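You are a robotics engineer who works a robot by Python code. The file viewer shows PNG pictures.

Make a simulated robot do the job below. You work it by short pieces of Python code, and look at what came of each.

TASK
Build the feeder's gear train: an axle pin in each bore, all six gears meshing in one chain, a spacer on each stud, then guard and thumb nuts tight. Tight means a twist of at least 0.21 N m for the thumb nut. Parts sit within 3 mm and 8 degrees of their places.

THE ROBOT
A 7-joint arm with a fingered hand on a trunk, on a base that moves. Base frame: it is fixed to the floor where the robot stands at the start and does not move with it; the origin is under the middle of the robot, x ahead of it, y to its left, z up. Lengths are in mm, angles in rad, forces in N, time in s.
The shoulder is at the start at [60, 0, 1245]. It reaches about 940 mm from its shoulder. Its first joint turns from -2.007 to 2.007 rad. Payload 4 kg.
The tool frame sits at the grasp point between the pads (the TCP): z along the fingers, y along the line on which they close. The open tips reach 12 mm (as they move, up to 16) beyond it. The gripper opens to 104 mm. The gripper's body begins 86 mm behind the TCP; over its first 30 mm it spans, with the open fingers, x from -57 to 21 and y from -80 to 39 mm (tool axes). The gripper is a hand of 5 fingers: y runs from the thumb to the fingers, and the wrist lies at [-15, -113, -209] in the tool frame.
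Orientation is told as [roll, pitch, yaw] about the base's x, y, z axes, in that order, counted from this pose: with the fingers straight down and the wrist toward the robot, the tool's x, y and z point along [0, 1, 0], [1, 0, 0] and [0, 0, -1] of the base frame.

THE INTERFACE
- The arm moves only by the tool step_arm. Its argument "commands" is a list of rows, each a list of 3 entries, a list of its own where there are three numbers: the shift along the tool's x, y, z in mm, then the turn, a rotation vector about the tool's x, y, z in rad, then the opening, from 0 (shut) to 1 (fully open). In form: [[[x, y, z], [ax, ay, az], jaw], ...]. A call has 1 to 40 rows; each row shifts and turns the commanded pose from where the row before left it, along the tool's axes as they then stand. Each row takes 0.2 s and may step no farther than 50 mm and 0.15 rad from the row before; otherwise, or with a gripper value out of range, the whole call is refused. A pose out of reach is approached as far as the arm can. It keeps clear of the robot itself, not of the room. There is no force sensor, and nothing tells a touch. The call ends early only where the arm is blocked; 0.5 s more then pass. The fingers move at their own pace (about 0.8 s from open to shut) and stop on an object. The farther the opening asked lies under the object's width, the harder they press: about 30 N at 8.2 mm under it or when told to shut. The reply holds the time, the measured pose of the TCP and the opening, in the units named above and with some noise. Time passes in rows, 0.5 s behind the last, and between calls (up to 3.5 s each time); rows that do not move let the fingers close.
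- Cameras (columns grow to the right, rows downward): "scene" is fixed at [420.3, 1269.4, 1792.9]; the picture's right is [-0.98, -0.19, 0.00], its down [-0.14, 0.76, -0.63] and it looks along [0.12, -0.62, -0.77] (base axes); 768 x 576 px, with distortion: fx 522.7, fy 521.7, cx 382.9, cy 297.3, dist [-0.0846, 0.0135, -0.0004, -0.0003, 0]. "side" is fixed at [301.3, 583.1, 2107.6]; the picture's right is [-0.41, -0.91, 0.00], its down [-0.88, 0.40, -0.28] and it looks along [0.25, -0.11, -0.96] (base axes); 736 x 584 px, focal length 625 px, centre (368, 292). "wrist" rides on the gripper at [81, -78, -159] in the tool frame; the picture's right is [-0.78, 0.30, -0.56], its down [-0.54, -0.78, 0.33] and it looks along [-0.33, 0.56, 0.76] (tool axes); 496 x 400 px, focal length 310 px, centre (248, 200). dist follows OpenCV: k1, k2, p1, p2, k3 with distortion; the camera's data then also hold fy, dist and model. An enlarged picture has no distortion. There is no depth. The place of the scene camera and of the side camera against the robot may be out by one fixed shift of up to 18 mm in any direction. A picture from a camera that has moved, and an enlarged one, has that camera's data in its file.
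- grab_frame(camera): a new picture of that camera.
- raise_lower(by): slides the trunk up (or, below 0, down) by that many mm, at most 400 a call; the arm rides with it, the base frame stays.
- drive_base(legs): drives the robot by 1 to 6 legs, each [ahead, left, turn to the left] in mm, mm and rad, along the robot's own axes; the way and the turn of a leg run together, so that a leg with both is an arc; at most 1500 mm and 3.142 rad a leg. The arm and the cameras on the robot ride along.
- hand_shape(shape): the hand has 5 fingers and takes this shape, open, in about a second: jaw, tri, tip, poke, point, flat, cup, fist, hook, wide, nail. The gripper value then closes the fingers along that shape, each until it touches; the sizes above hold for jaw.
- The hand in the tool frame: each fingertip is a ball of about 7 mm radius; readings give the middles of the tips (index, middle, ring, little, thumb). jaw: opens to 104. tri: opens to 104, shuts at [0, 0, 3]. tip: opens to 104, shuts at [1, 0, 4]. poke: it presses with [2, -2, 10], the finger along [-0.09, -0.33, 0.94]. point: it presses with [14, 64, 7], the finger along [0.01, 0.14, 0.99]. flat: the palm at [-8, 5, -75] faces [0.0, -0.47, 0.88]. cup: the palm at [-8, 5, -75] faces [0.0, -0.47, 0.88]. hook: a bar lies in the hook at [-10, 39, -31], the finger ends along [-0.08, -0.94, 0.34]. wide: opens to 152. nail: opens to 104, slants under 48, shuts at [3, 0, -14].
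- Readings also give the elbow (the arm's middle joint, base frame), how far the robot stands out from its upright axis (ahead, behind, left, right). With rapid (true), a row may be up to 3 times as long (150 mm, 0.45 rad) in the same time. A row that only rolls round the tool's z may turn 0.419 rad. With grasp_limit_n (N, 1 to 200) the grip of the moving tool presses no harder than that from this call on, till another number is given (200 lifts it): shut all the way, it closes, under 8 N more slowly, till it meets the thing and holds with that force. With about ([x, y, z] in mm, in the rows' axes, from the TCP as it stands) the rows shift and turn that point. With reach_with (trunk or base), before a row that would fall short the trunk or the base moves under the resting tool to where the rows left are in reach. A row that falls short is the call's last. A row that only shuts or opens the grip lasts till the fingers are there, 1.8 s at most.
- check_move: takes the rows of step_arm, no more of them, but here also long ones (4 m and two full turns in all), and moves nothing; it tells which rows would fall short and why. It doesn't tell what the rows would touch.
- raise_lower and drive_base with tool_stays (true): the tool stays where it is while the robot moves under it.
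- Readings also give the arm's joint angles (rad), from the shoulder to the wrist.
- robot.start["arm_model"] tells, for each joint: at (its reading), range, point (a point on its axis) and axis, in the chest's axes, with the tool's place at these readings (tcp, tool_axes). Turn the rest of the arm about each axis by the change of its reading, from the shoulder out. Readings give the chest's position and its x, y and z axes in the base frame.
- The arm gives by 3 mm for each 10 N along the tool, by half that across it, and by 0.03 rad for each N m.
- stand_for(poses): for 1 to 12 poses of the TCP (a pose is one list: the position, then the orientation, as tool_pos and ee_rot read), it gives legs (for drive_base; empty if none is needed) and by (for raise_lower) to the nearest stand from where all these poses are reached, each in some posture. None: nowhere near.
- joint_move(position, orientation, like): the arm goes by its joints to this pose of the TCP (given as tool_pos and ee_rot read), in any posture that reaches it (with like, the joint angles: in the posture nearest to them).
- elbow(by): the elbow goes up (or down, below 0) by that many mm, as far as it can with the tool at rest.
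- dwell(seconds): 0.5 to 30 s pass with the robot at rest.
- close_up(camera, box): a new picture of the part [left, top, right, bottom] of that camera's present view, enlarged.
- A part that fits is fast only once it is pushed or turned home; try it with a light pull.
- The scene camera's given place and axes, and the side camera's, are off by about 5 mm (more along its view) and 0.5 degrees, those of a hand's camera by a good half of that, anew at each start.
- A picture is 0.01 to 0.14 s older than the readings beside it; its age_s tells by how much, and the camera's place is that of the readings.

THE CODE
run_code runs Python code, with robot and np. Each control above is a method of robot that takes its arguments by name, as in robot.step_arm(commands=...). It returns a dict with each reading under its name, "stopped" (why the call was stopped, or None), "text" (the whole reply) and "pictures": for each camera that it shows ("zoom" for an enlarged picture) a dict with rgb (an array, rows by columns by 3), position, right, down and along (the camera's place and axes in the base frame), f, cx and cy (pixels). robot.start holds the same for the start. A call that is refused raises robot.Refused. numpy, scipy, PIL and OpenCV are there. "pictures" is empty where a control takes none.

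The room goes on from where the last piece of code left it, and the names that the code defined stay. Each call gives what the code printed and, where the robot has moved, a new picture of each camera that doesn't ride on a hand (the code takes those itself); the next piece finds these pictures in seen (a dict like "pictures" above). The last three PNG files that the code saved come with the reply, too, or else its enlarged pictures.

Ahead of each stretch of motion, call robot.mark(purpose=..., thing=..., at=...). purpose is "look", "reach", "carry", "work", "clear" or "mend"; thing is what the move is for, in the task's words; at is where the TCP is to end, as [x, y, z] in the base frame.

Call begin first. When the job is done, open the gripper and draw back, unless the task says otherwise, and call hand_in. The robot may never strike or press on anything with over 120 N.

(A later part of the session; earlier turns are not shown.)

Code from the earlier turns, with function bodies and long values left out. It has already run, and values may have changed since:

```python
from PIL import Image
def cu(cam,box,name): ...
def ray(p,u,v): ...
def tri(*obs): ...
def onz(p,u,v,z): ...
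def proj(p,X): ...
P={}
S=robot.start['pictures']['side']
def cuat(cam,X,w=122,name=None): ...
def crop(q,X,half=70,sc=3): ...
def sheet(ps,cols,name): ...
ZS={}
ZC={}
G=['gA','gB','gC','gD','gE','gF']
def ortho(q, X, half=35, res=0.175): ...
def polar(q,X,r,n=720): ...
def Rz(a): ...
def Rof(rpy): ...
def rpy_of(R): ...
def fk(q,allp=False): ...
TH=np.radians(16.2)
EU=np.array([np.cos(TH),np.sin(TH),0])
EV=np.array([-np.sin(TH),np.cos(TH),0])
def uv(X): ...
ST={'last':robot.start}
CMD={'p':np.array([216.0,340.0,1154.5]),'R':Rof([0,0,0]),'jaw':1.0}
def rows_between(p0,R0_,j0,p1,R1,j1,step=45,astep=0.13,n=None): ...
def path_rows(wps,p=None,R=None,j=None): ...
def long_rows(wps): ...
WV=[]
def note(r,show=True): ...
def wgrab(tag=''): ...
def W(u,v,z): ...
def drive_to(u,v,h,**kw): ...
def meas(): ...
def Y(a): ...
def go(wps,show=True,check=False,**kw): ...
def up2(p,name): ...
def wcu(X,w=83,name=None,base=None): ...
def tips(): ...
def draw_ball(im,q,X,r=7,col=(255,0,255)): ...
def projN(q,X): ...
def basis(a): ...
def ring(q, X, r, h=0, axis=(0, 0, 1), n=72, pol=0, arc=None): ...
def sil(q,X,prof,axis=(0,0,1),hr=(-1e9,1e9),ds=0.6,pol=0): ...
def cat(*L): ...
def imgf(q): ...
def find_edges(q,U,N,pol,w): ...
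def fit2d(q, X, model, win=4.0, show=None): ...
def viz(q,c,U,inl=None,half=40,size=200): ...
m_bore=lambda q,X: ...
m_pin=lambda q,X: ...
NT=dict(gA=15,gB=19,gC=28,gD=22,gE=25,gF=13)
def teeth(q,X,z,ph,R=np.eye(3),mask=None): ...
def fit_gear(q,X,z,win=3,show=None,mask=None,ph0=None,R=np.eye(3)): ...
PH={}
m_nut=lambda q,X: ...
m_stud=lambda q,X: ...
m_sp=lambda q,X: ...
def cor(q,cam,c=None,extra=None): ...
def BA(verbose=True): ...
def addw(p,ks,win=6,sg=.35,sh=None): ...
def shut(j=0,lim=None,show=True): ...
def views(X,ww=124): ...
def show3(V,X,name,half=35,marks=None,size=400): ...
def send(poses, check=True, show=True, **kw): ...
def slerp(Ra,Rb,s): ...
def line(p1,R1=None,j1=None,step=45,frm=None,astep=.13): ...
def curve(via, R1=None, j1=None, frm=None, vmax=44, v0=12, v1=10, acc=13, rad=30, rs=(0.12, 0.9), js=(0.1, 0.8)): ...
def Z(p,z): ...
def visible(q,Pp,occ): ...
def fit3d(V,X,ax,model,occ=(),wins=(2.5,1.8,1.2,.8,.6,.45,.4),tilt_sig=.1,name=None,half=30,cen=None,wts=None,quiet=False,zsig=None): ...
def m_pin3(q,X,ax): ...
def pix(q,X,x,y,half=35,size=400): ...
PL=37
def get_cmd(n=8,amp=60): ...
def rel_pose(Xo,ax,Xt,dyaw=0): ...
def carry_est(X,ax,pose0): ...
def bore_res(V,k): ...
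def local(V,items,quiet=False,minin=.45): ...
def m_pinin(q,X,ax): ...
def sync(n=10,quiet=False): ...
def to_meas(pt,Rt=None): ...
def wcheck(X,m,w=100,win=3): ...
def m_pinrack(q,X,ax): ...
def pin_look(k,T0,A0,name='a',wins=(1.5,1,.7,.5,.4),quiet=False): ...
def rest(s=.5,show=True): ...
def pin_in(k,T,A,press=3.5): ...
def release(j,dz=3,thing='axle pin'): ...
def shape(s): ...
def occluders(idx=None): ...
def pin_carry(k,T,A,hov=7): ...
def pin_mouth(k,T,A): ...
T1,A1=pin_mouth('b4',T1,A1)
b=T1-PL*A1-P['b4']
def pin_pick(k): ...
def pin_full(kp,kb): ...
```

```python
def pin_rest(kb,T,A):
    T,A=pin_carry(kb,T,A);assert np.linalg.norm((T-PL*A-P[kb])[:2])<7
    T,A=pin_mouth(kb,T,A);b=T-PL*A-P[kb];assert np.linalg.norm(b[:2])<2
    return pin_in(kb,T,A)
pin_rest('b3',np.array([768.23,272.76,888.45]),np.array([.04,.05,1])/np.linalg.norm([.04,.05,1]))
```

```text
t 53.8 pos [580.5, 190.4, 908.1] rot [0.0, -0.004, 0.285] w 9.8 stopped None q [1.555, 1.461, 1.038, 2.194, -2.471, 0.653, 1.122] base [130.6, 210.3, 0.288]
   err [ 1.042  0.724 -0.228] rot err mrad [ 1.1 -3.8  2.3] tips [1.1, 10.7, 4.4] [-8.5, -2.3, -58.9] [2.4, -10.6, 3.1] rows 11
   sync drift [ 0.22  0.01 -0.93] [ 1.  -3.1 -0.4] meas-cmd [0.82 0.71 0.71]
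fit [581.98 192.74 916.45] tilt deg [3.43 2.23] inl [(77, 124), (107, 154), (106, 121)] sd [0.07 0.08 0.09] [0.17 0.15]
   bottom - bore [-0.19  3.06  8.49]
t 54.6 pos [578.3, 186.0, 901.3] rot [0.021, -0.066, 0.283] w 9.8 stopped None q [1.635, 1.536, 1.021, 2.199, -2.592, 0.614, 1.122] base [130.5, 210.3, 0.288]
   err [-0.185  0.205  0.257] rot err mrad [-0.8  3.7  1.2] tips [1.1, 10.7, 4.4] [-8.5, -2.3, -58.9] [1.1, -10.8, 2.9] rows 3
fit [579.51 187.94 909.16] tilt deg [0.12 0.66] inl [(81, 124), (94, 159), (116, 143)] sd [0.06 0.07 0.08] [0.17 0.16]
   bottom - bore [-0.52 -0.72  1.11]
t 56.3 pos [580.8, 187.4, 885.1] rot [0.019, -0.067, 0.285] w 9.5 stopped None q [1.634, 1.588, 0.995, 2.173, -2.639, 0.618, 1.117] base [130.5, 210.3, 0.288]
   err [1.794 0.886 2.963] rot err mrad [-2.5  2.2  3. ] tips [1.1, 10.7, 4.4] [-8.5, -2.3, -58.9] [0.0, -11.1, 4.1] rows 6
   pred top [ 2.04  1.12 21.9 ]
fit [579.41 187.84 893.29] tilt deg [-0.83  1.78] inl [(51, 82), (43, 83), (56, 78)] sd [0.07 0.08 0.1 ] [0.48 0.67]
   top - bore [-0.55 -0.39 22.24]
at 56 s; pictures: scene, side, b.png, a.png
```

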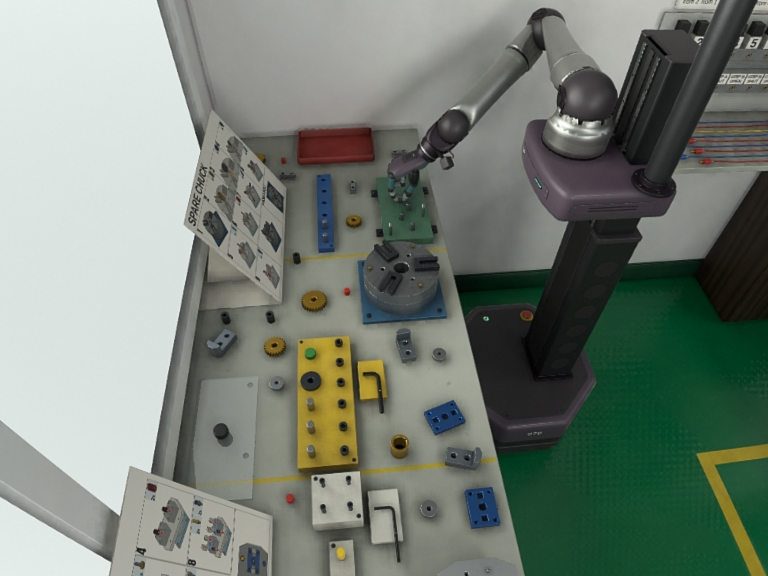

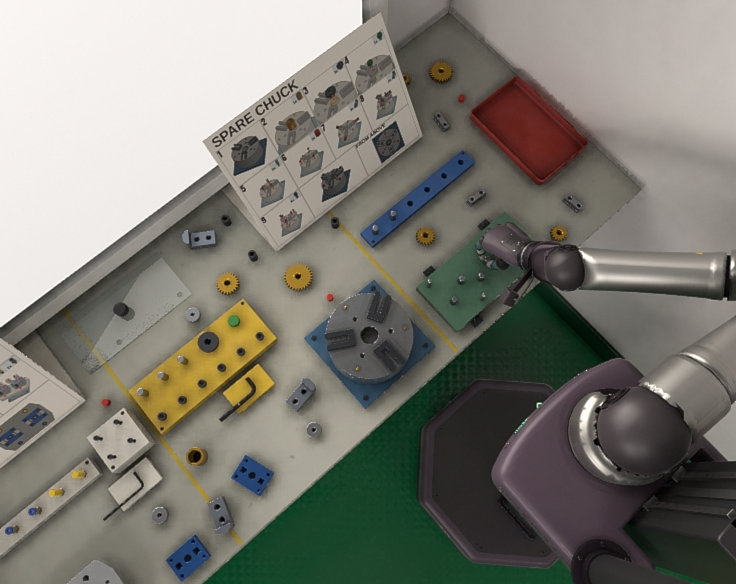

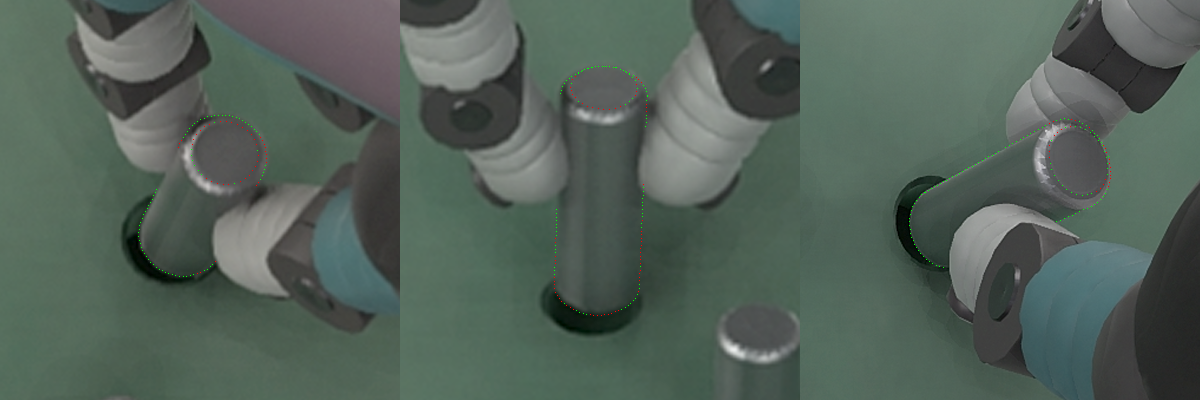

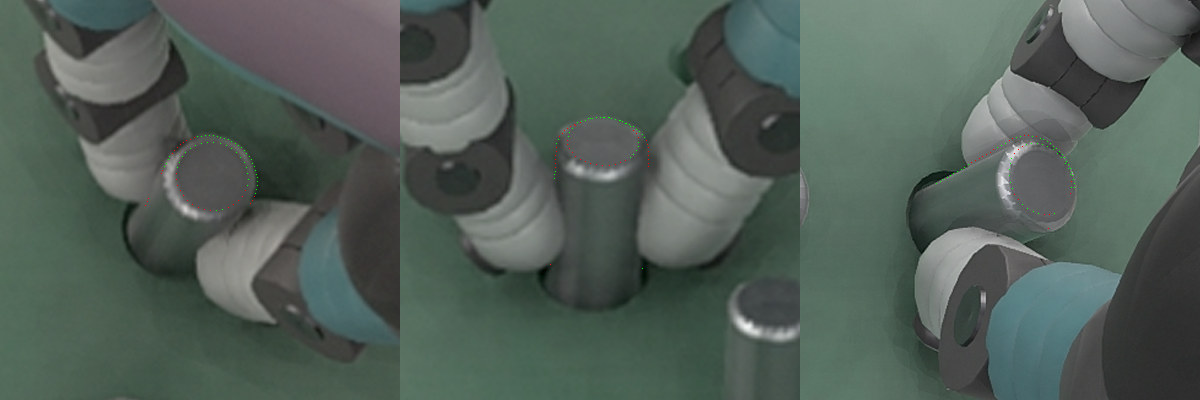

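```python
def pin_pick(k):
    send(release(.26),check=False,show=False)
    g=Z(P[k]-0.5*EV-1.4*EU,884);robot.mark(purpose='reach',thing='axle pin',at=g.tolist())
    rows=curve([Z(CMD['p'],925),Z(g,930),g],Y(0),.26,v0=10,v1=5,rad=22);rows+=[(g,Y(0),.22)]
    send(rows);sync(quiet=True);p,R=meas();e=R.T@(P[k]-p);print('   pin in tool',e.round(2))
    if abs(e[0]-.5)>1.8 or abs(e[1]-1.2)>2:
        send([(CMD['p']+.7*R@[e[0]-.5,e[1]-1.2,0],CMD['R'],.19)],check=False);p,R=meas();print('   pin in tool',(R.T@(P[k]-p)).round(2))
    shut(0,15)
    V=views(P[k]-[0,0,10]);T,A=fit3d(V,P[k],[0,0,1],m_pinrack,occluders(),name='c',cen=-10,half=26,tilt_sig=.015)
    assert 7<ST['last']['gripper_width']<16
    return T,A
FREE=['b2','b1'];pin_rest('b2',*pin_pick('pin5'))
```

```text
t 60.7 pos [753.2, 321.4, 882.8] rot [0.002, -0.006, 0.285] w 21.4 stopped None q [0.951, 1.58, 1.136, 1.634, -2.248, 0.71, 1.098] base [130.5, 210.3, 0.288]
   err [ 2.822  2.02  -1.2  ] rot err mrad [ 3.6 -5.2  2.3] tips [0.7, 17.6, 4.0] [-9.1, -3.7, -46.3] [0.2, -19.0, 2.6] rows 11
   pin in tool [-0.64 -1.84 -6.53]
t 61.3 pos [750.8, 319.3, 883.7] rot [0.002, -0.006, 0.285] w 19.3 stopped None q [0.96, 1.58, 1.134, 1.644, -2.255, 0.712, 1.103] base [130.5, 210.3, 0.288]
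   err [ 1.59   1.566 -0.604] rot err mrad [ 4.1 -4.1  2.4] tips [-0.1, 17.1, 4.2] [-9.1, -3.7, -46.3] [0.0, -17.7, 3.1] rows 1
   pin in tool [ 0.7   1.05 -5.61]
t 62.7 pos [751.2, 319.4, 883.5] rot [0.001, -0.006, 0.283] w 5.9 stopped None q [0.96, 1.58, 1.134, 1.644, -2.255, 0.712, 1.103] base [130.6, 210.3, 0.288]
   tips [1.5, 10.6, 3.6] [-8.6, -2.2, -52.9] [-1.5, -11.5, 2.9]
fit [749.83 318.52 888.24] tilt deg [-3.48 -0.98] inl [(21, 49), (60, 88), (63, 89)] sd [0.1  0.1  0.14] [0.46 0.38]
Traceback (most recent call last):
  File "code47", line 13, in <module>
    FREE=['b2','b1'];pin_rest('b2',*pin_pick('pin5'))
                                    ~~~~~~~~^^^^^^^^
  File "code47", line 11, in pin_pick
    assert 7<ST['last']['gripper_width']<16
           ^^^^^^^^^^^^^^^^^^^^^^^^^^^^^^^^
AssertionError
at 63 s; pictures: scene, side, c.png
```

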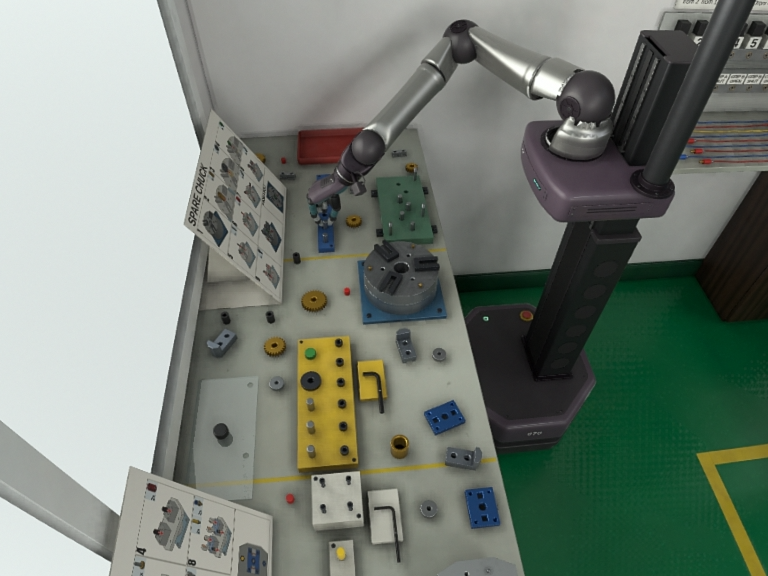

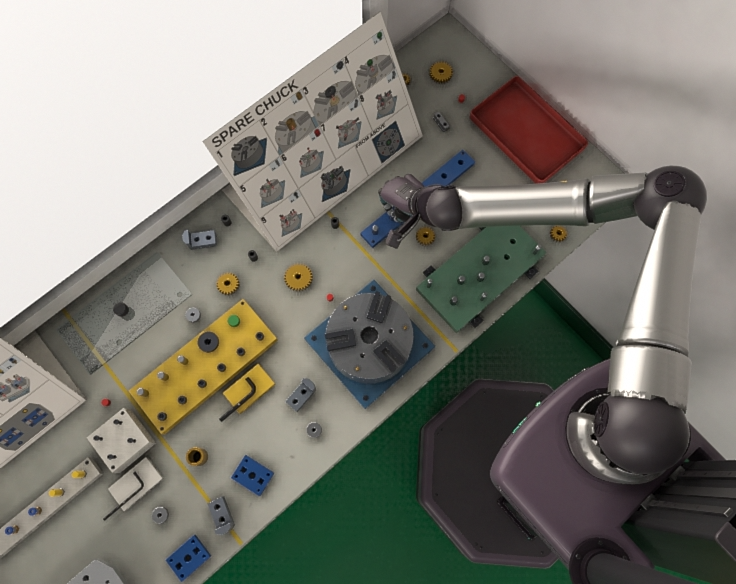

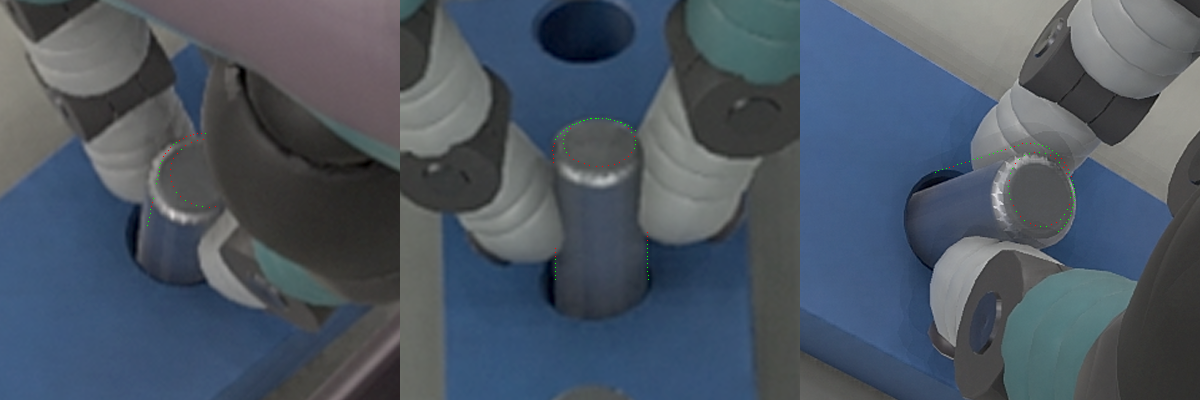

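```python
pin_rest('b2',np.array([750.2,318.8,888.6]),np.array([-.04,-.01,1])/np.linalg.norm([-.04,-.01,1]))
```

```text
t 65.6 pos [568.5, 141.4, 909.0] rot [0.0, 0.002, 0.284] w 6.0 stopped None q [1.686, 1.417, 1.012, 2.175, -2.388, 0.525, 0.963] base [130.5, 210.3, 0.288]
   err [-2.023 -0.869 -0.882] rot err mrad [-0.6  1.9  1.3] tips [0.5, 9.2, 4.4] [-7.9, -2.4, -59.1] [0.7, -11.3, 3.5] rows 12
   sync drift [-0.35  0.4   0.33] [ 1.3 -0.5 -0.3] meas-cmd [-1.67 -1.27 -1.21]
fit [566.99 144.38 915.37] tilt deg [-2.21  2.63] inl [(60, 125), (116, 164), (107, 137)] sd [0.06 0.08 0.09] [0.18 0.14]
   bottom - bore [-2.41  0.73  7.43]
t 66.4 pos [572.1, 140.6, 903.9] rot [0.054, 0.022, 0.285] w 6.0 stopped None q [1.651, 1.375, 0.977, 2.122, -2.274, 0.435, 0.923] base [130.5, 210.3, 0.288]
   err [-0.992  0.567 -0.966] rot err mrad [-0.7 -2.1  1.8] tips [0.5, 9.2, 4.4] [-7.9, -2.4, -59.1] [0.7, -11.3, 3.5] rows 3
fit [571.58 142.24 911.29] tilt deg [-0.17  0.87] inl [(56, 125), (115, 158), (104, 129)] sd [0.07 0.07 0.09] [0.17 0.15]
   bottom - bore [ 0.86 -0.28  3.28]
t 67.9 pos [571.2, 140.6, 885.5] rot [0.054, 0.022, 0.285] w 6.0 stopped None q [1.655, 1.44, 0.958, 2.1, -2.334, 0.452, 0.923] base [130.5, 210.3, 0.288]
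   err [-1.029  0.288  1.713] rot err mrad [-0.7 -2.1  1.8] tips [0.5, 9.2, 4.4] [-7.9, -2.4, -59.1] [0.7, -11.3, 3.5] rows 6
   pred top [-0.14  0.28 21.87]
fit [570.6  141.32 893.29] tilt deg [-0.4  -0.05] inl [(35, 80), (58, 82), (43, 77)] sd [0.06 0.09 0.1 ] [0.53 0.43]
   top - bore [-0.22 -0.63 22.28]
at 68 s; pictures: scene, side, b.png, a.png
```

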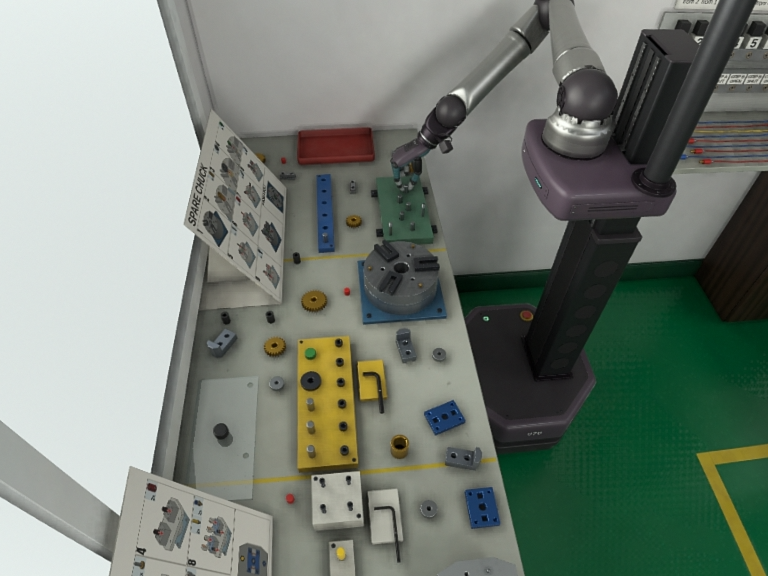

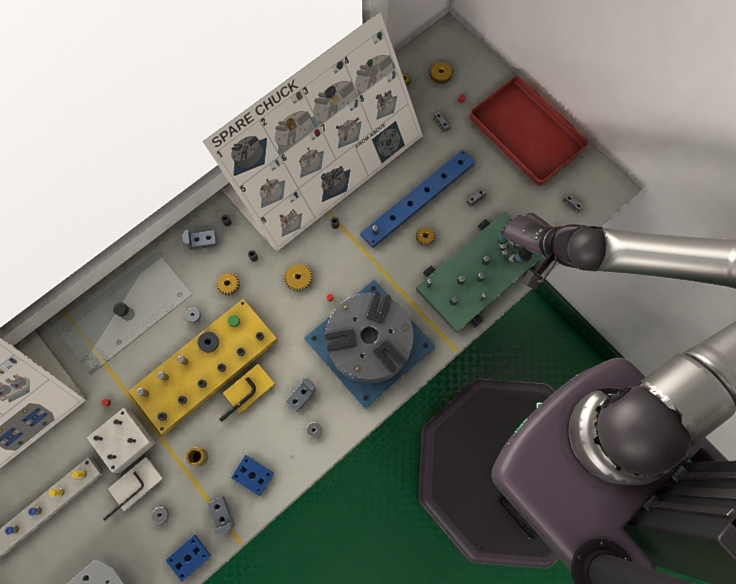

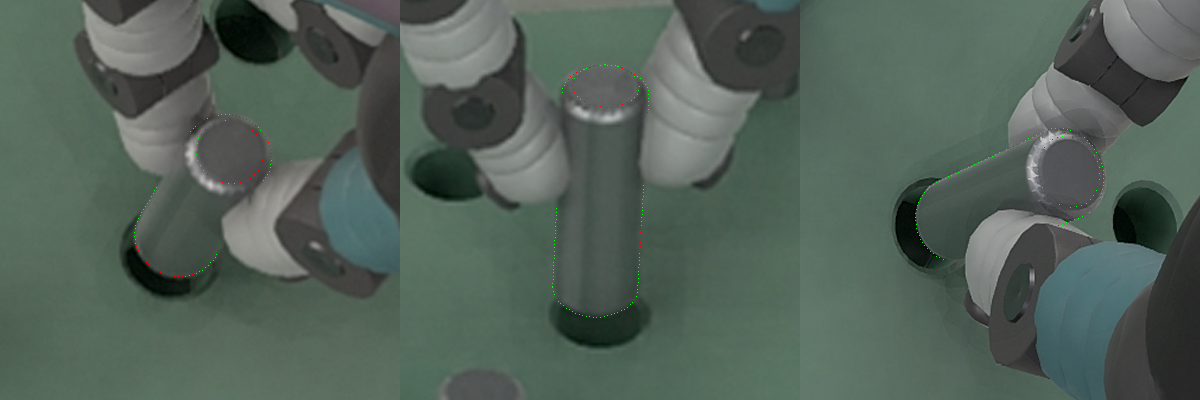

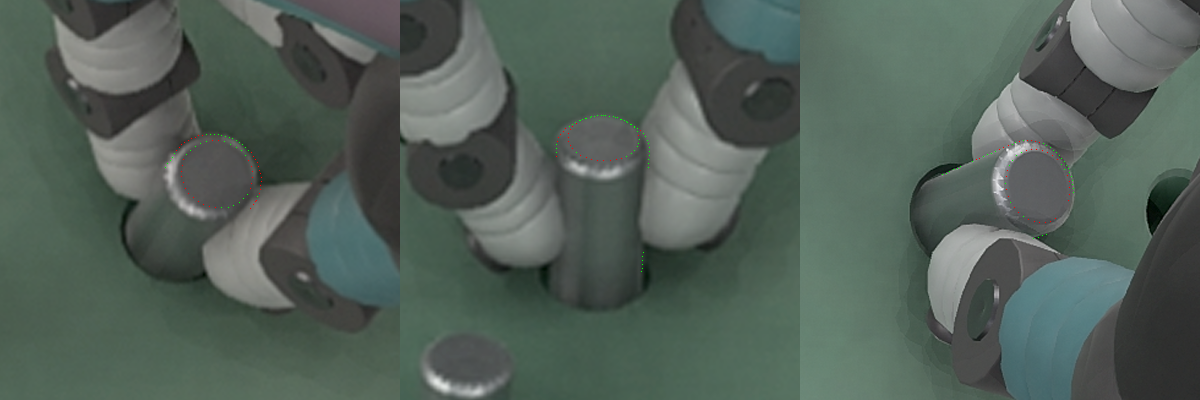

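```python
def pin_pick(k):
    send(release(.26),check=False,show=False)
    g=Z(P[k]-1.2*EV-1.8*EU,884.3);robot.mark(purpose='reach',thing='axle pin',at=g.tolist())
    rows=curve([Z(CMD['p'],925),Z(g,930),g],Y(0),.26,v0=10,v1=5,rad=22);rows+=[(g,Y(0),.22)]
    send(rows);sync(quiet=True);p,R=meas();e=R.T@(P[k]-p);print('   pin in tool',e.round(2))
    if abs(e[0]-.5)>2 or abs(e[1]-.5)>2.3:
        send([(CMD['p']+.6*R@[e[0]-.5,e[1]-.5,0],CMD['R'],.19)],check=False);p,R=meas();print('   pin in tool',(R.T@(P[k]-p)).round(2))
    shut(0,15)
    V=views(P[k]-[0,0,10]);T,A=fit3d(V,P[k],[0,0,1],m_pinrack,occluders(),name='c',cen=-10,half=26,tilt_sig=.01)
    t=ST['last']['fingertips'];assert 18<np.linalg.norm(np.array(t[0])-t[4])<27
    return T,A
FREE=['b1'];pin_rest('b1',*pin_pick('pin6'))
```

```text
t 72.6 pos [737.5, 367.4, 882.4] rot [0.002, -0.001, 0.287] w 23.4 stopped None q [0.864, 1.607, 1.157, 1.658, -2.307, 0.801, 1.199] base [130.5, 210.3, 0.288]
   err [ 1.401  1.161 -1.9  ] rot err mrad [ 2.2 -0.4  4.3] tips [0.7, 18.2, 3.7] [-8.6, -3.9, -47.2] [0.2, -20.3, 3.4] rows 13
   pin in tool [ 0.49  0.14 -6.9 ]
t 74.0 pos [737.5, 367.4, 882.3] rot [0.002, -0.001, 0.287] w 8.2 stopped None q [0.866, 1.607, 1.157, 1.658, -2.307, 0.801, 1.201] base [130.5, 210.3, 0.288]
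   tips [0.5, 11.7, 4.3] [-7.2, -3.4, -52.4] [0.0, -9.8, 2.1]
fit [737.81 367.14 889.54] tilt deg [-0.1   0.03] inl [(18, 44), (51, 85), (74, 83)] sd [0.09 0.09 0.13] [0.36 0.4 ]
t 76.8 pos [596.0, 115.6, 906.7] rot [0.003, -0.001, 0.287] w 8.1 stopped None q [1.651, 1.379, 0.993, 2.059, -2.244, 0.424, 0.845] base [130.5, 210.3, 0.288]
   err [-0.422  1.33  -1.049] rot err mrad [ 3.2 -0.1  4.3] tips [0.5, 11.7, 4.3] [-7.9, -2.2, -59.8] [0.6, -10.9, 2.4] rows 13
   sync drift [-0.01  0.8  -0.44] [ 1.3 -0.8  0.7] meas-cmd [-0.41  0.53 -0.61]
fit [596.42 114.42 912.99] tilt deg [ 0.67 -0.15] inl [(91, 129), (123, 159), (96, 110)] sd [0.06 0.09 0.08] [0.18 0.14]
   bottom - bore [-0.81  0.59  5.01]
t 77.4 pos [596.6, 114.5, 905.1] rot [-0.007, -0.007, 0.286] w 8.4 stopped None q [1.658, 1.403, 0.998, 2.059, -2.281, 0.44, 0.853] base [130.5, 210.3, 0.288]
   err [-0.092 -0.271  0.605] rot err mrad [-2.6  3.4  2.9] tips [0.5, 11.7, 4.3] [-7.9, -2.2, -59.8] [0.4, -10.9, 3.3] rows 2
fit [597.47 114.02 909.74] tilt deg [0.28 1.22] inl [(67, 128), (136, 158), (100, 121)] sd [0.06 0.08 0.08] [0.17 0.14]
   bottom - bore [ 0.5  -0.69  1.77]
t 78.9 pos [596.8, 114.7, 884.9] rot [-0.007, -0.007, 0.288] w 8.4 stopped None q [1.66, 1.463, 0.983, 2.037, -2.334, 0.452, 0.853] base [130.5, 210.3, 0.288]
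   err [ 0.609 -0.765 -0.027] rot err mrad [-2.6  3.4  4.9] tips [0.5, 11.7, 4.3] [-7.9, -2.2, -59.8] [0.4, -10.9, 3.3] rows 6
   pred top [ 0.88  0.3  18.56]
fit [597.12 114.25 893.64] tilt deg [0.19 0.05] inl [(54, 83), (50, 88), (55, 67)] sd [0.07 0.08 0.11] [0.45 0.46]
   top - bore [ 0.33  0.32 22.66]
at 79 s; pictures: scene, side, c.png, b.png, a.png
```

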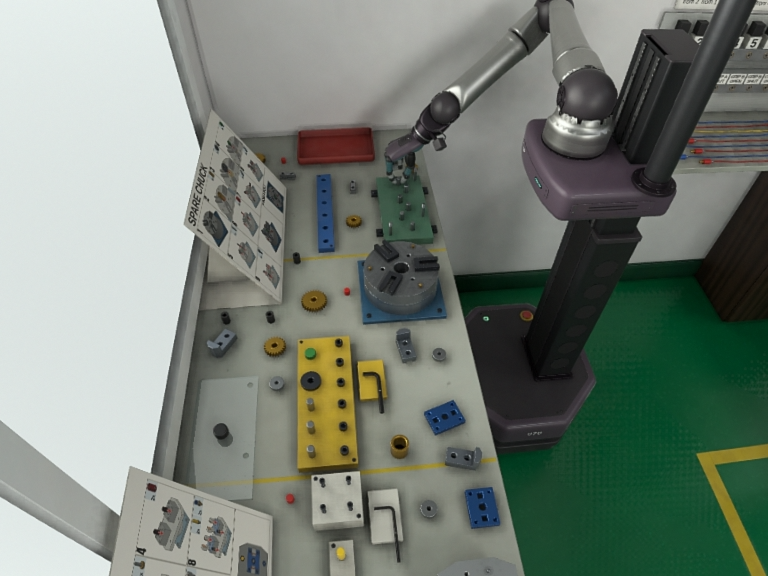

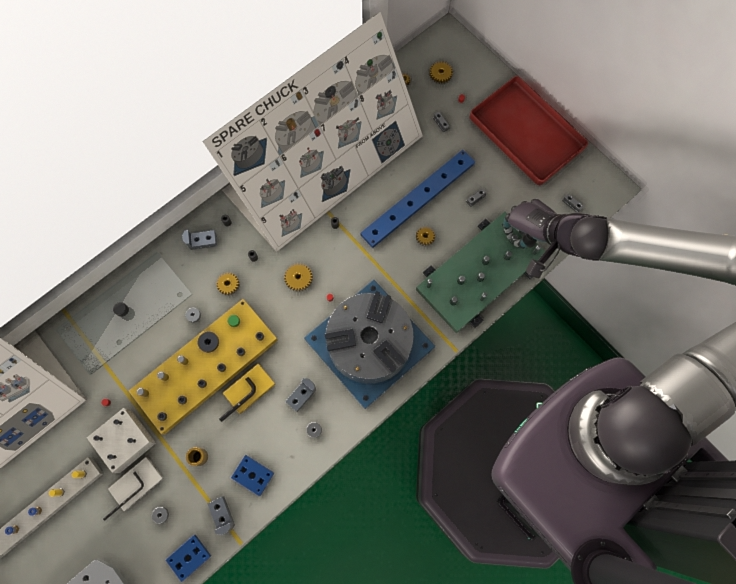

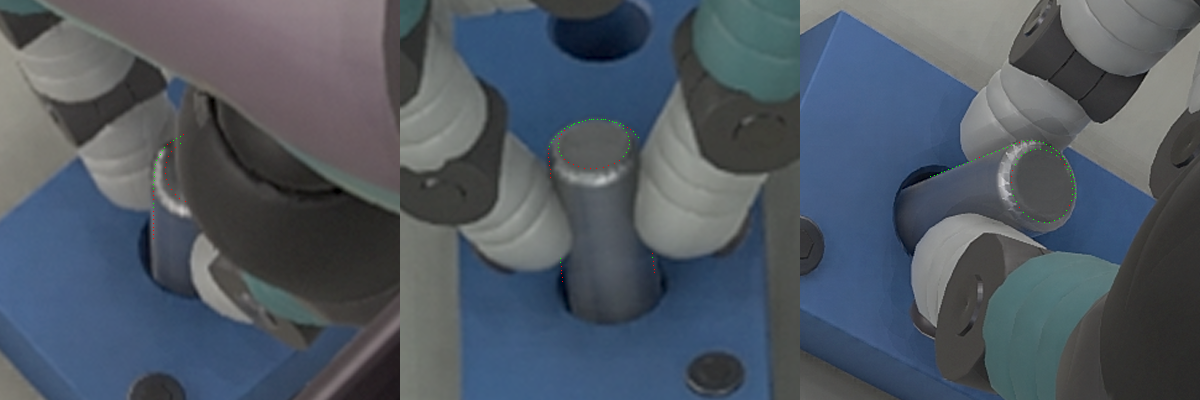

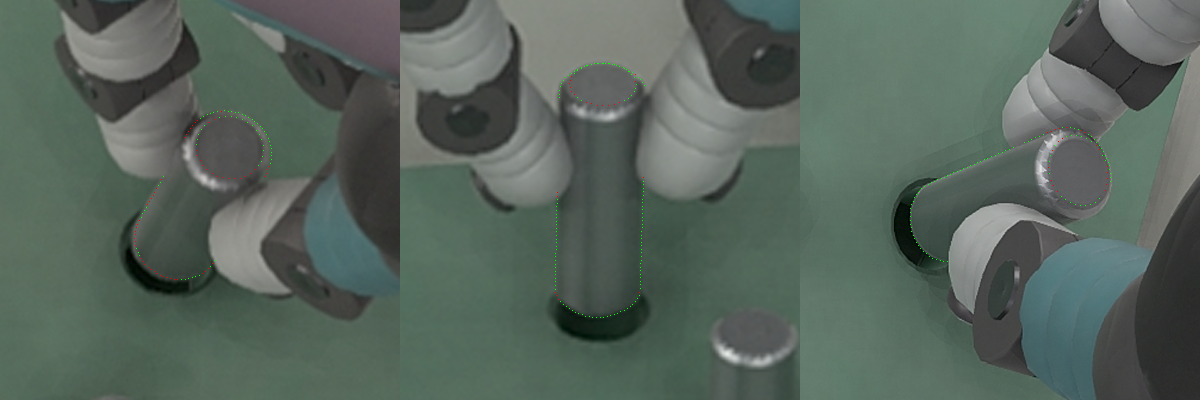

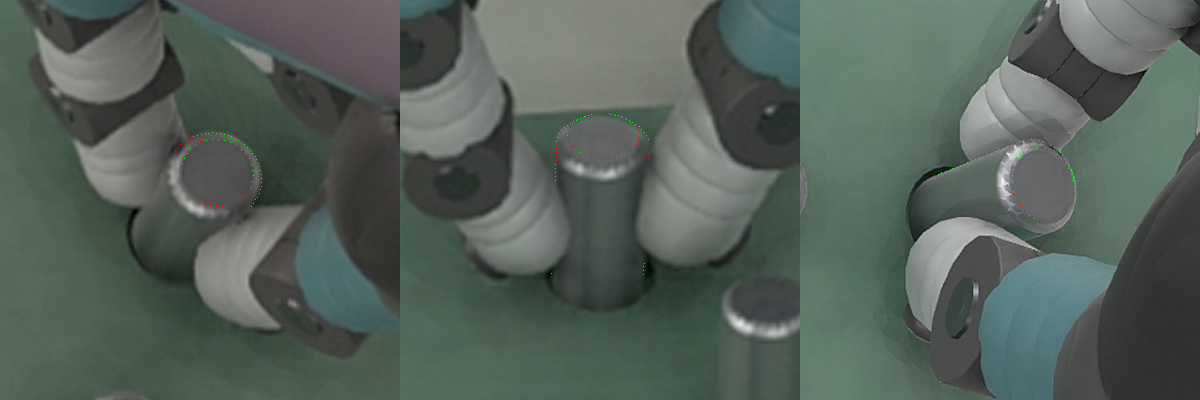

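```python
# table height from spacer bottoms / gear bottoms
for k in ('sp1','sp2','sp3'):
    q=cor(ZC[k],'scene');o=[]
    for L in np.arange(22,28,1.):
        Pp,N,pol=ring(q,P[k],8.8,-L+.2,arc='near',pol=1);e,w=find_edges(q,projN(q,Pp),N,pol,4.);o.append((int(L),round(float(np.median(e[12:-12] if len(e)>30 else e)),2)))
    print(k,P[k][2].round(2),o)
ST_=[P['s1top'],P['s2top'],P['s3top']]
ORD=[('gA','b1'),('gD','b2'),('gE','b3'),('gF','b4'),('gC','b5'),('gB','b6')]
def clearance(i,yaw,opn=4,placed=None):
    g,b=ORD[i];Rg=NT[g]+1.8;R=Y(yaw);c=P[b];best=(99,'')
    obs=[(P['b%d'%(j+1)],(NT[ORD[j][0]]+1.8 if (j<i if placed is None else j in placed) else 0),884.5,'g%d'%(j+1)) for j in range(6) if j!=i]+[(P['b%d'%(j+1)],6,893.5,'p%d'%(j+1)) for j in range(6) if j!=i]+[(s,4,907.7,'s%d'%(j+1)) for j,s in enumerate(ST_)]
    h=Rg+6+opn
    for (y,z,r) in [(-h,880,8),(-h-3.5,890,8),(-h-8,901,10),(-h-9,912,10),(h,880,8),(h+5,887,8),(h+10,894,9.5),(h+16,906,9.5)]:
        X=c+R@[0,y,0]
        for o,ro,zt,nm in obs:
            if ro==0:continue
            dh=np.linalg.norm((X-o)[:2])-ro;d=np.hypot(max(dh,0),max(z-zt,0))-r if dh>0 or z>zt else dh-r
            if d<best[0]:best=(d,nm)
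    return best
for i in range(6): print(ORD[i],[(y,int(clearance(i,y)[0]),clearance(i,y)[1]) for y in range(-60,61,10)])
for nm,uv_ in dict(tn1=(573,203),tn2=(477,197),tn3=(443,121),trayA=(541,183),trayB=(471,117),trayC=(587,146),red=(461,99),jaw1=(200,238),redcap=(330,297),ybA=(245,299),ybB=(277,339),ybC=(130,392),jaw2=(300,394)).items(): print(nm,uv(onz(cor(S,'side'),*uv_,865)).round(0))
```

```text
sp1 873.61 [(22, 3.93), (23, 2.6), (24, 0.97), (25, -0.65), (26, -2.3), (27, -3.91)]
sp2 873.6 [(22, 3.9), (23, 2.52), (24, 0.91), (25, -0.67), (26, -2.27), (27, -3.86)]
sp3 873.61 [(22, -0.55), (23, 2.66), (24, 1.06), (25, -0.59), (26, -2.21), (27, -3.81)]
('gA', 'b1') [(-60, -6, 'p2'), (-50, -3, 'p2'), (-40, 1, 'p2'), (-30, 7, 'p2'), (-20, 12, 'p2'), (-10, 12, 's1'), (0, 7, 's1'), (10, 2, 's1'), (20, 0, 's1'), (30, 2, 's1'), (40, 6, 's1'), (50, 12, 's1'), (60, 18, 's1')]
('gD', 'b2') [(-60, -20, 'g1'), (-50, -16, 'g1'), (-40, -10, 'g1'), (-30, -4, 'g1'), (-20, 1, 'g1'), (-10, 6, 'g1'), (0, 12, 'g1'), (10, 17, 'g1'), (20, 17, 'p3'), (30, 10, 'p3'), (40, 2, 'p3'), (50, -4, 'p3'), (60, -9, 'p3')]
('gE', 'b3') [(-60, -12, 'p4'), (-50, -7, 'p4'), (-40, -1, 'p4'), (-30, 5, 'p4'), (-20, 11, 'p4'), (-10, 17, 'p4'), (0, 12, 'g2'), (10, 6, 'g2'), (20, 0, 'g2'), (30, -6, 'g2'), (40, -12, 'g2'), (50, -17, 'g2'), (60, -21, 'g2')]
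('gF', 'b4') [(-60, -21, 'g3'), (-50, -20, 'g3'), (-40, -17, 'g3'), (-30, -14, 'g3'), (-20, -10, 'g3'), (-10, -5, 'g3'), (0, -1, 'g3'), (10, 2, 'g3'), (20, 6, 'g3'), (30, 4, 'p5'), (40, -1, 'p5'), (50, -6, 'p5'), (60, -8, 'p5')]
('gC', 'b5') [(-60, -9, 'p6'), (-50, -4, 'p6'), (-40, 3, 'p6'), (-30, 10, 'p6'), (-20, 12, 's2'), (-10, 4, 's2'), (0, -2, 's2'), (10, -5, 's2'), (20, 0, 's2'), (30, -2, 'g4'), (40, -9, 'g4'), (50, -16, 'g4'), (60, -21, 'g4')]
('gB', 'b6') [(-60, -21, 'g5'), (-50, -19, 'g5'), (-40, -16, 'g5'), (-30, -11, 'g5'), (-20, -6, 'g5'), (-10, 0, 'g5'), (0, 4, 'g5'), (10, 0, 's3'), (20, 1, 's3'), (30, 6, 's3'), (40, 10, 's2'), (50, 6, 's2'), (60, 2, 'g5')]
tn1 [ 585. -219.  865.]
tn2 [730. -72. 865.]
tn3 [ 914. -142.  865.]
trayA [ 663. -200.  865.]
trayB [ 881. -196.  865.]
trayC [ 661. -341.  865.]
red [ 930. -211.  865.]
jaw1 [1042.  439.  865.]
redcap [763. 312. 865.]
ybA [873. 448. 865.]
ybB [765. 450. 865.]
ybC [869. 736. 865.]
jaw2 [648. 484. 865.]
at 79 s; pictures: none, as the robot has not moved
```

```python
for k in G:
    q=cor(ZS[k],'side');c,ph,inl=fit_gear(q,P[k],NT[k],win=1.5,ph0=PH[k]);PH[k]=ph;print(k,np.degrees(ph).round(2),inl.round(2),(onz(q,*c,862.22)-P[k]).round(2))
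def gap_yaw(k,want):
    # hand heading (deg rel. TH) nearest to want, with the index in a gap (even) or a quarter pitch off (odd)
    z=NT[k];pt=360/z;g=np.degrees(PH[k])+pt/2-np.degrees(TH)
    return g+pt*np.round((want-g)/pt)
yA=gap_yaw('gA',-15);print(yA)
send(release(.26),check=False,show=False)
g=Z(P['gA'],861.8);robot.mark(purpose='reach',thing='gear (16 teeth)',at=g.tolist())
rows=curve([Z(CMD['p'],932),Z(g,932),g],Y(yA),.48,v0=10,v1=4,rad=22,rs=(.15,.75),js=(.2,.6));rows+=[rows[-1]]
send(rows);sync();p,R=meas();print('gear in tool',(R.T@(P['gA']-p)).round(2))
V=views(P['gA'],165);show3(V,P['gA'],'a',half=42);
```

```text
gA 8.99 0.99 [ 0.09 -0.   -0.01]
gB 7.2 0.96 [ 0.01 -0.    0.04]
gC 6.04 0.99 [ 0.01 -0.01  0.01]
gD 12.23 0.98 [ 0.11 -0.01  0.01]
gE 1.45 1.0 [-0.    0.    0.01]
gF 17.27 0.58 [-0.01 -0.02 -0.01]
-18.455826889461424
t 82.0 pos [575.4, 8.4, 861.9] rot [0.004, -0.003, -0.042] w 47.1 stopped None q [1.859, 1.534, 0.97, 1.951, -2.402, 0.489, 0.949] base [130.5, 210.3, 0.288]
   err [-0.306 -3.363  0.1  ] rot err mrad [ 3.9 -3.2 -2.6] tips [-0.6, 30.3, 4.0] [-9.1, -4.8, -47.2] [0.3, -31.7, 2.7] rows 9
   sync drift [ 0.44 -0.47 -0.11] [ 1.7 -0.6  1.5] meas-cmd [-0.75 -2.89  0.21]
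gear in tool [ 3.37  0.17 -0.31]
at 82 s; pictures: scene, side, a.png
```

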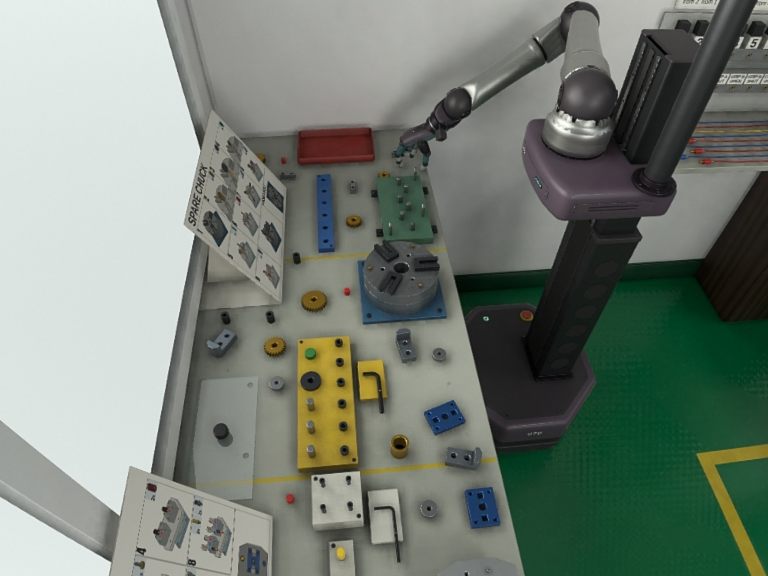

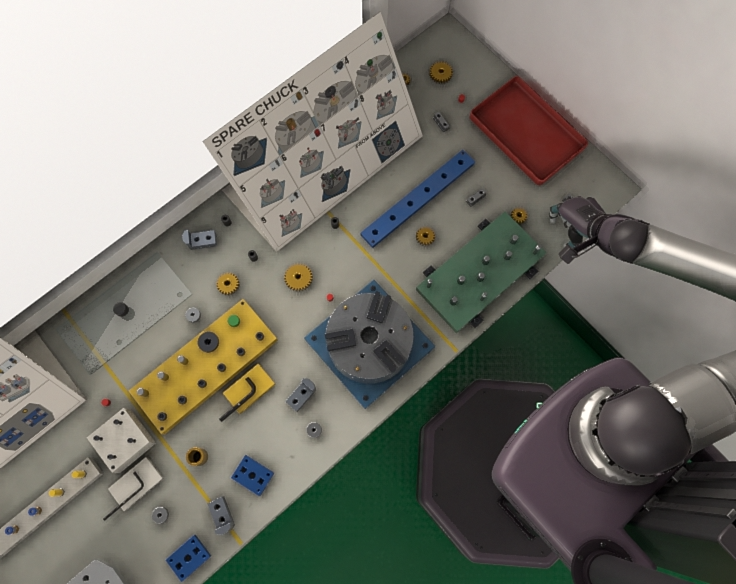

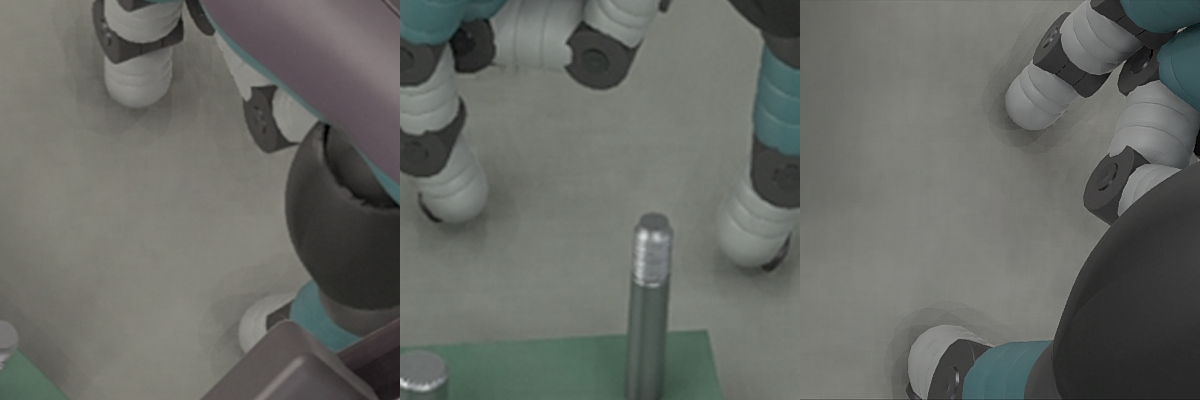

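```python
X=onz(cor(S,'side'),520,215,862.2);print(uv(X))
qs=cor(cuat('side',X,name='a'),'side');qc=cor(cuat('scene',X,128,name='b'),'scene')
for q in (qs,qc):
    c,ph,inl=fit_gear(q,X,16,win=5);print(q['cam'],onz(q,*c,862.22),uv(onz(q,*c,862.22)),np.degrees(ph),inl)
wgrab();up2(WV[-1],'c')
print(uv(P['corner']),[uv(t).round(1) for t in tips()])
```

```text
[ 639.541 -114.205  862.2  ]
side [647.007  69.267 862.22 ] [ 640.642 -113.992  862.22 ] 9.292357431784145 0.9947916666666666
scene [646.847  69.378 862.22 ] [ 640.519 -113.841  862.22 ] 9.331001127708358 0.6822916666666666
[664.716 -93.969 870.166] [array([ 583.4, -162.7,  858. ]), array([ 547.2, -159.7,  909. ]), array([ 539.9, -174.1,  918. ]), array([ 534.6, -184.7,  924. ]), array([ 525. , -142.1,  859.1])]
at 82 s; pictures: a.png, b.png, c.png
```

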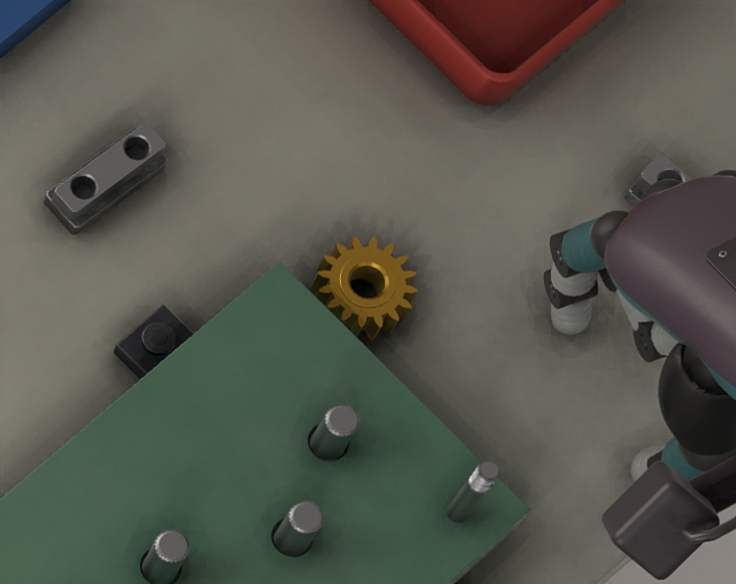

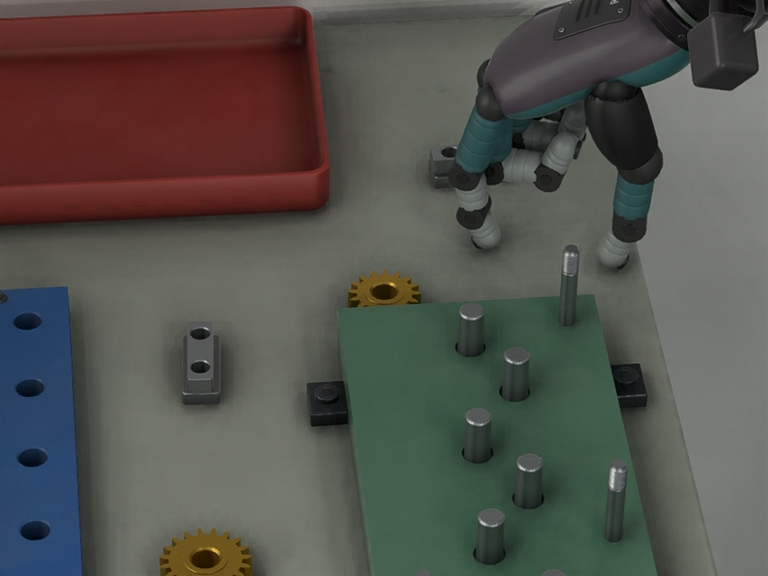

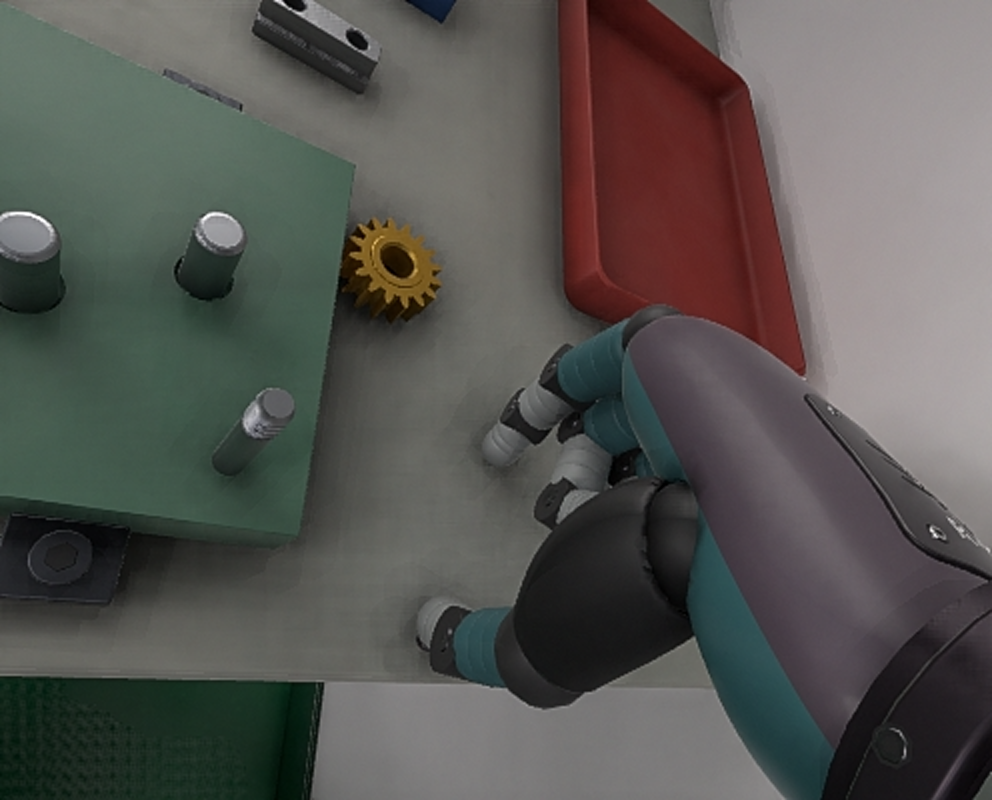

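```python
P['gA']=np.array([646.93,69.32,862.22]);PH['gA']=np.radians(9.31)
_curve=curve
def curve(via,R1=None,j1=None,frm=None,vmax=38,v0=9,v1=4,acc=8,rad=25,**kw): return _curve(via,R1,j1,frm,vmax,v0,v1,acc,rad,**kw)
yA=gap_yaw('gA',0);print(yA)
robot.mark(purpose='mend',thing='gear (16 teeth), knocked aside',at=Z(P['gA'],861.5).tolist())
rows=curve([Z(CMD['p'],890),Z(P['gA'],892),Z(P['gA'],880)],Y(yA),.5,rad=15);rows+=[rows[-1]]
send(rows);sync()
def gear_wcheck(k,w=130,name='a'):
    wgrab();q=cor(wcu(P[k],w,base=cor(WV[-1],'wrist')),'wrist');sh=[];occ=occluders()
    c,ph,inl=fit_gear(q,P[k],NT[k],win=4,show=sh,ph0=PH[k],mask=lambda Pp:visible(q,Pp,occ));Xn=onz(q,*c,P[k][2]);p,R=meas()
    print('   wrist says',(Xn-P[k]).round(2),'ph',np.degrees(ph).round(1),'inl',inl.round(2),'in tool',(R.T@(Xn-p)).round(2));Image.fromarray(q['rgb']).save(name+'.png');return Xn
Xn=gear_wcheck('gA')
```

```text
4.360000000000003
t 84.0 pos [648.9, 70.2, 881.7] rot [0.002, 0.004, 0.358] w 50.5 stopped None q [1.368, 1.216, 0.674, 1.784, -1.869, 0.021, 0.623] base [130.5, 210.2, 0.288]
   err [1.97 0.88 1.7 ] rot err mrad [ 0.5  4.4 -0.8] tips [-0.5, 33.5, 4.5] [-9.1, -4.8, -47.2] [0.5, -33.1, 2.5] rows 9
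   sync drift [-0.09 -0.17  0.18] [ 0.8  1.  -0.1] meas-cmd [2.06 1.05 1.52]
   wrist says [-0.25 -0.67  0.  ] ph 9.3 inl 0.99 in tool [-0.71 -2.55 19.49]
at 84 s; pictures: scene, side, a.png
```

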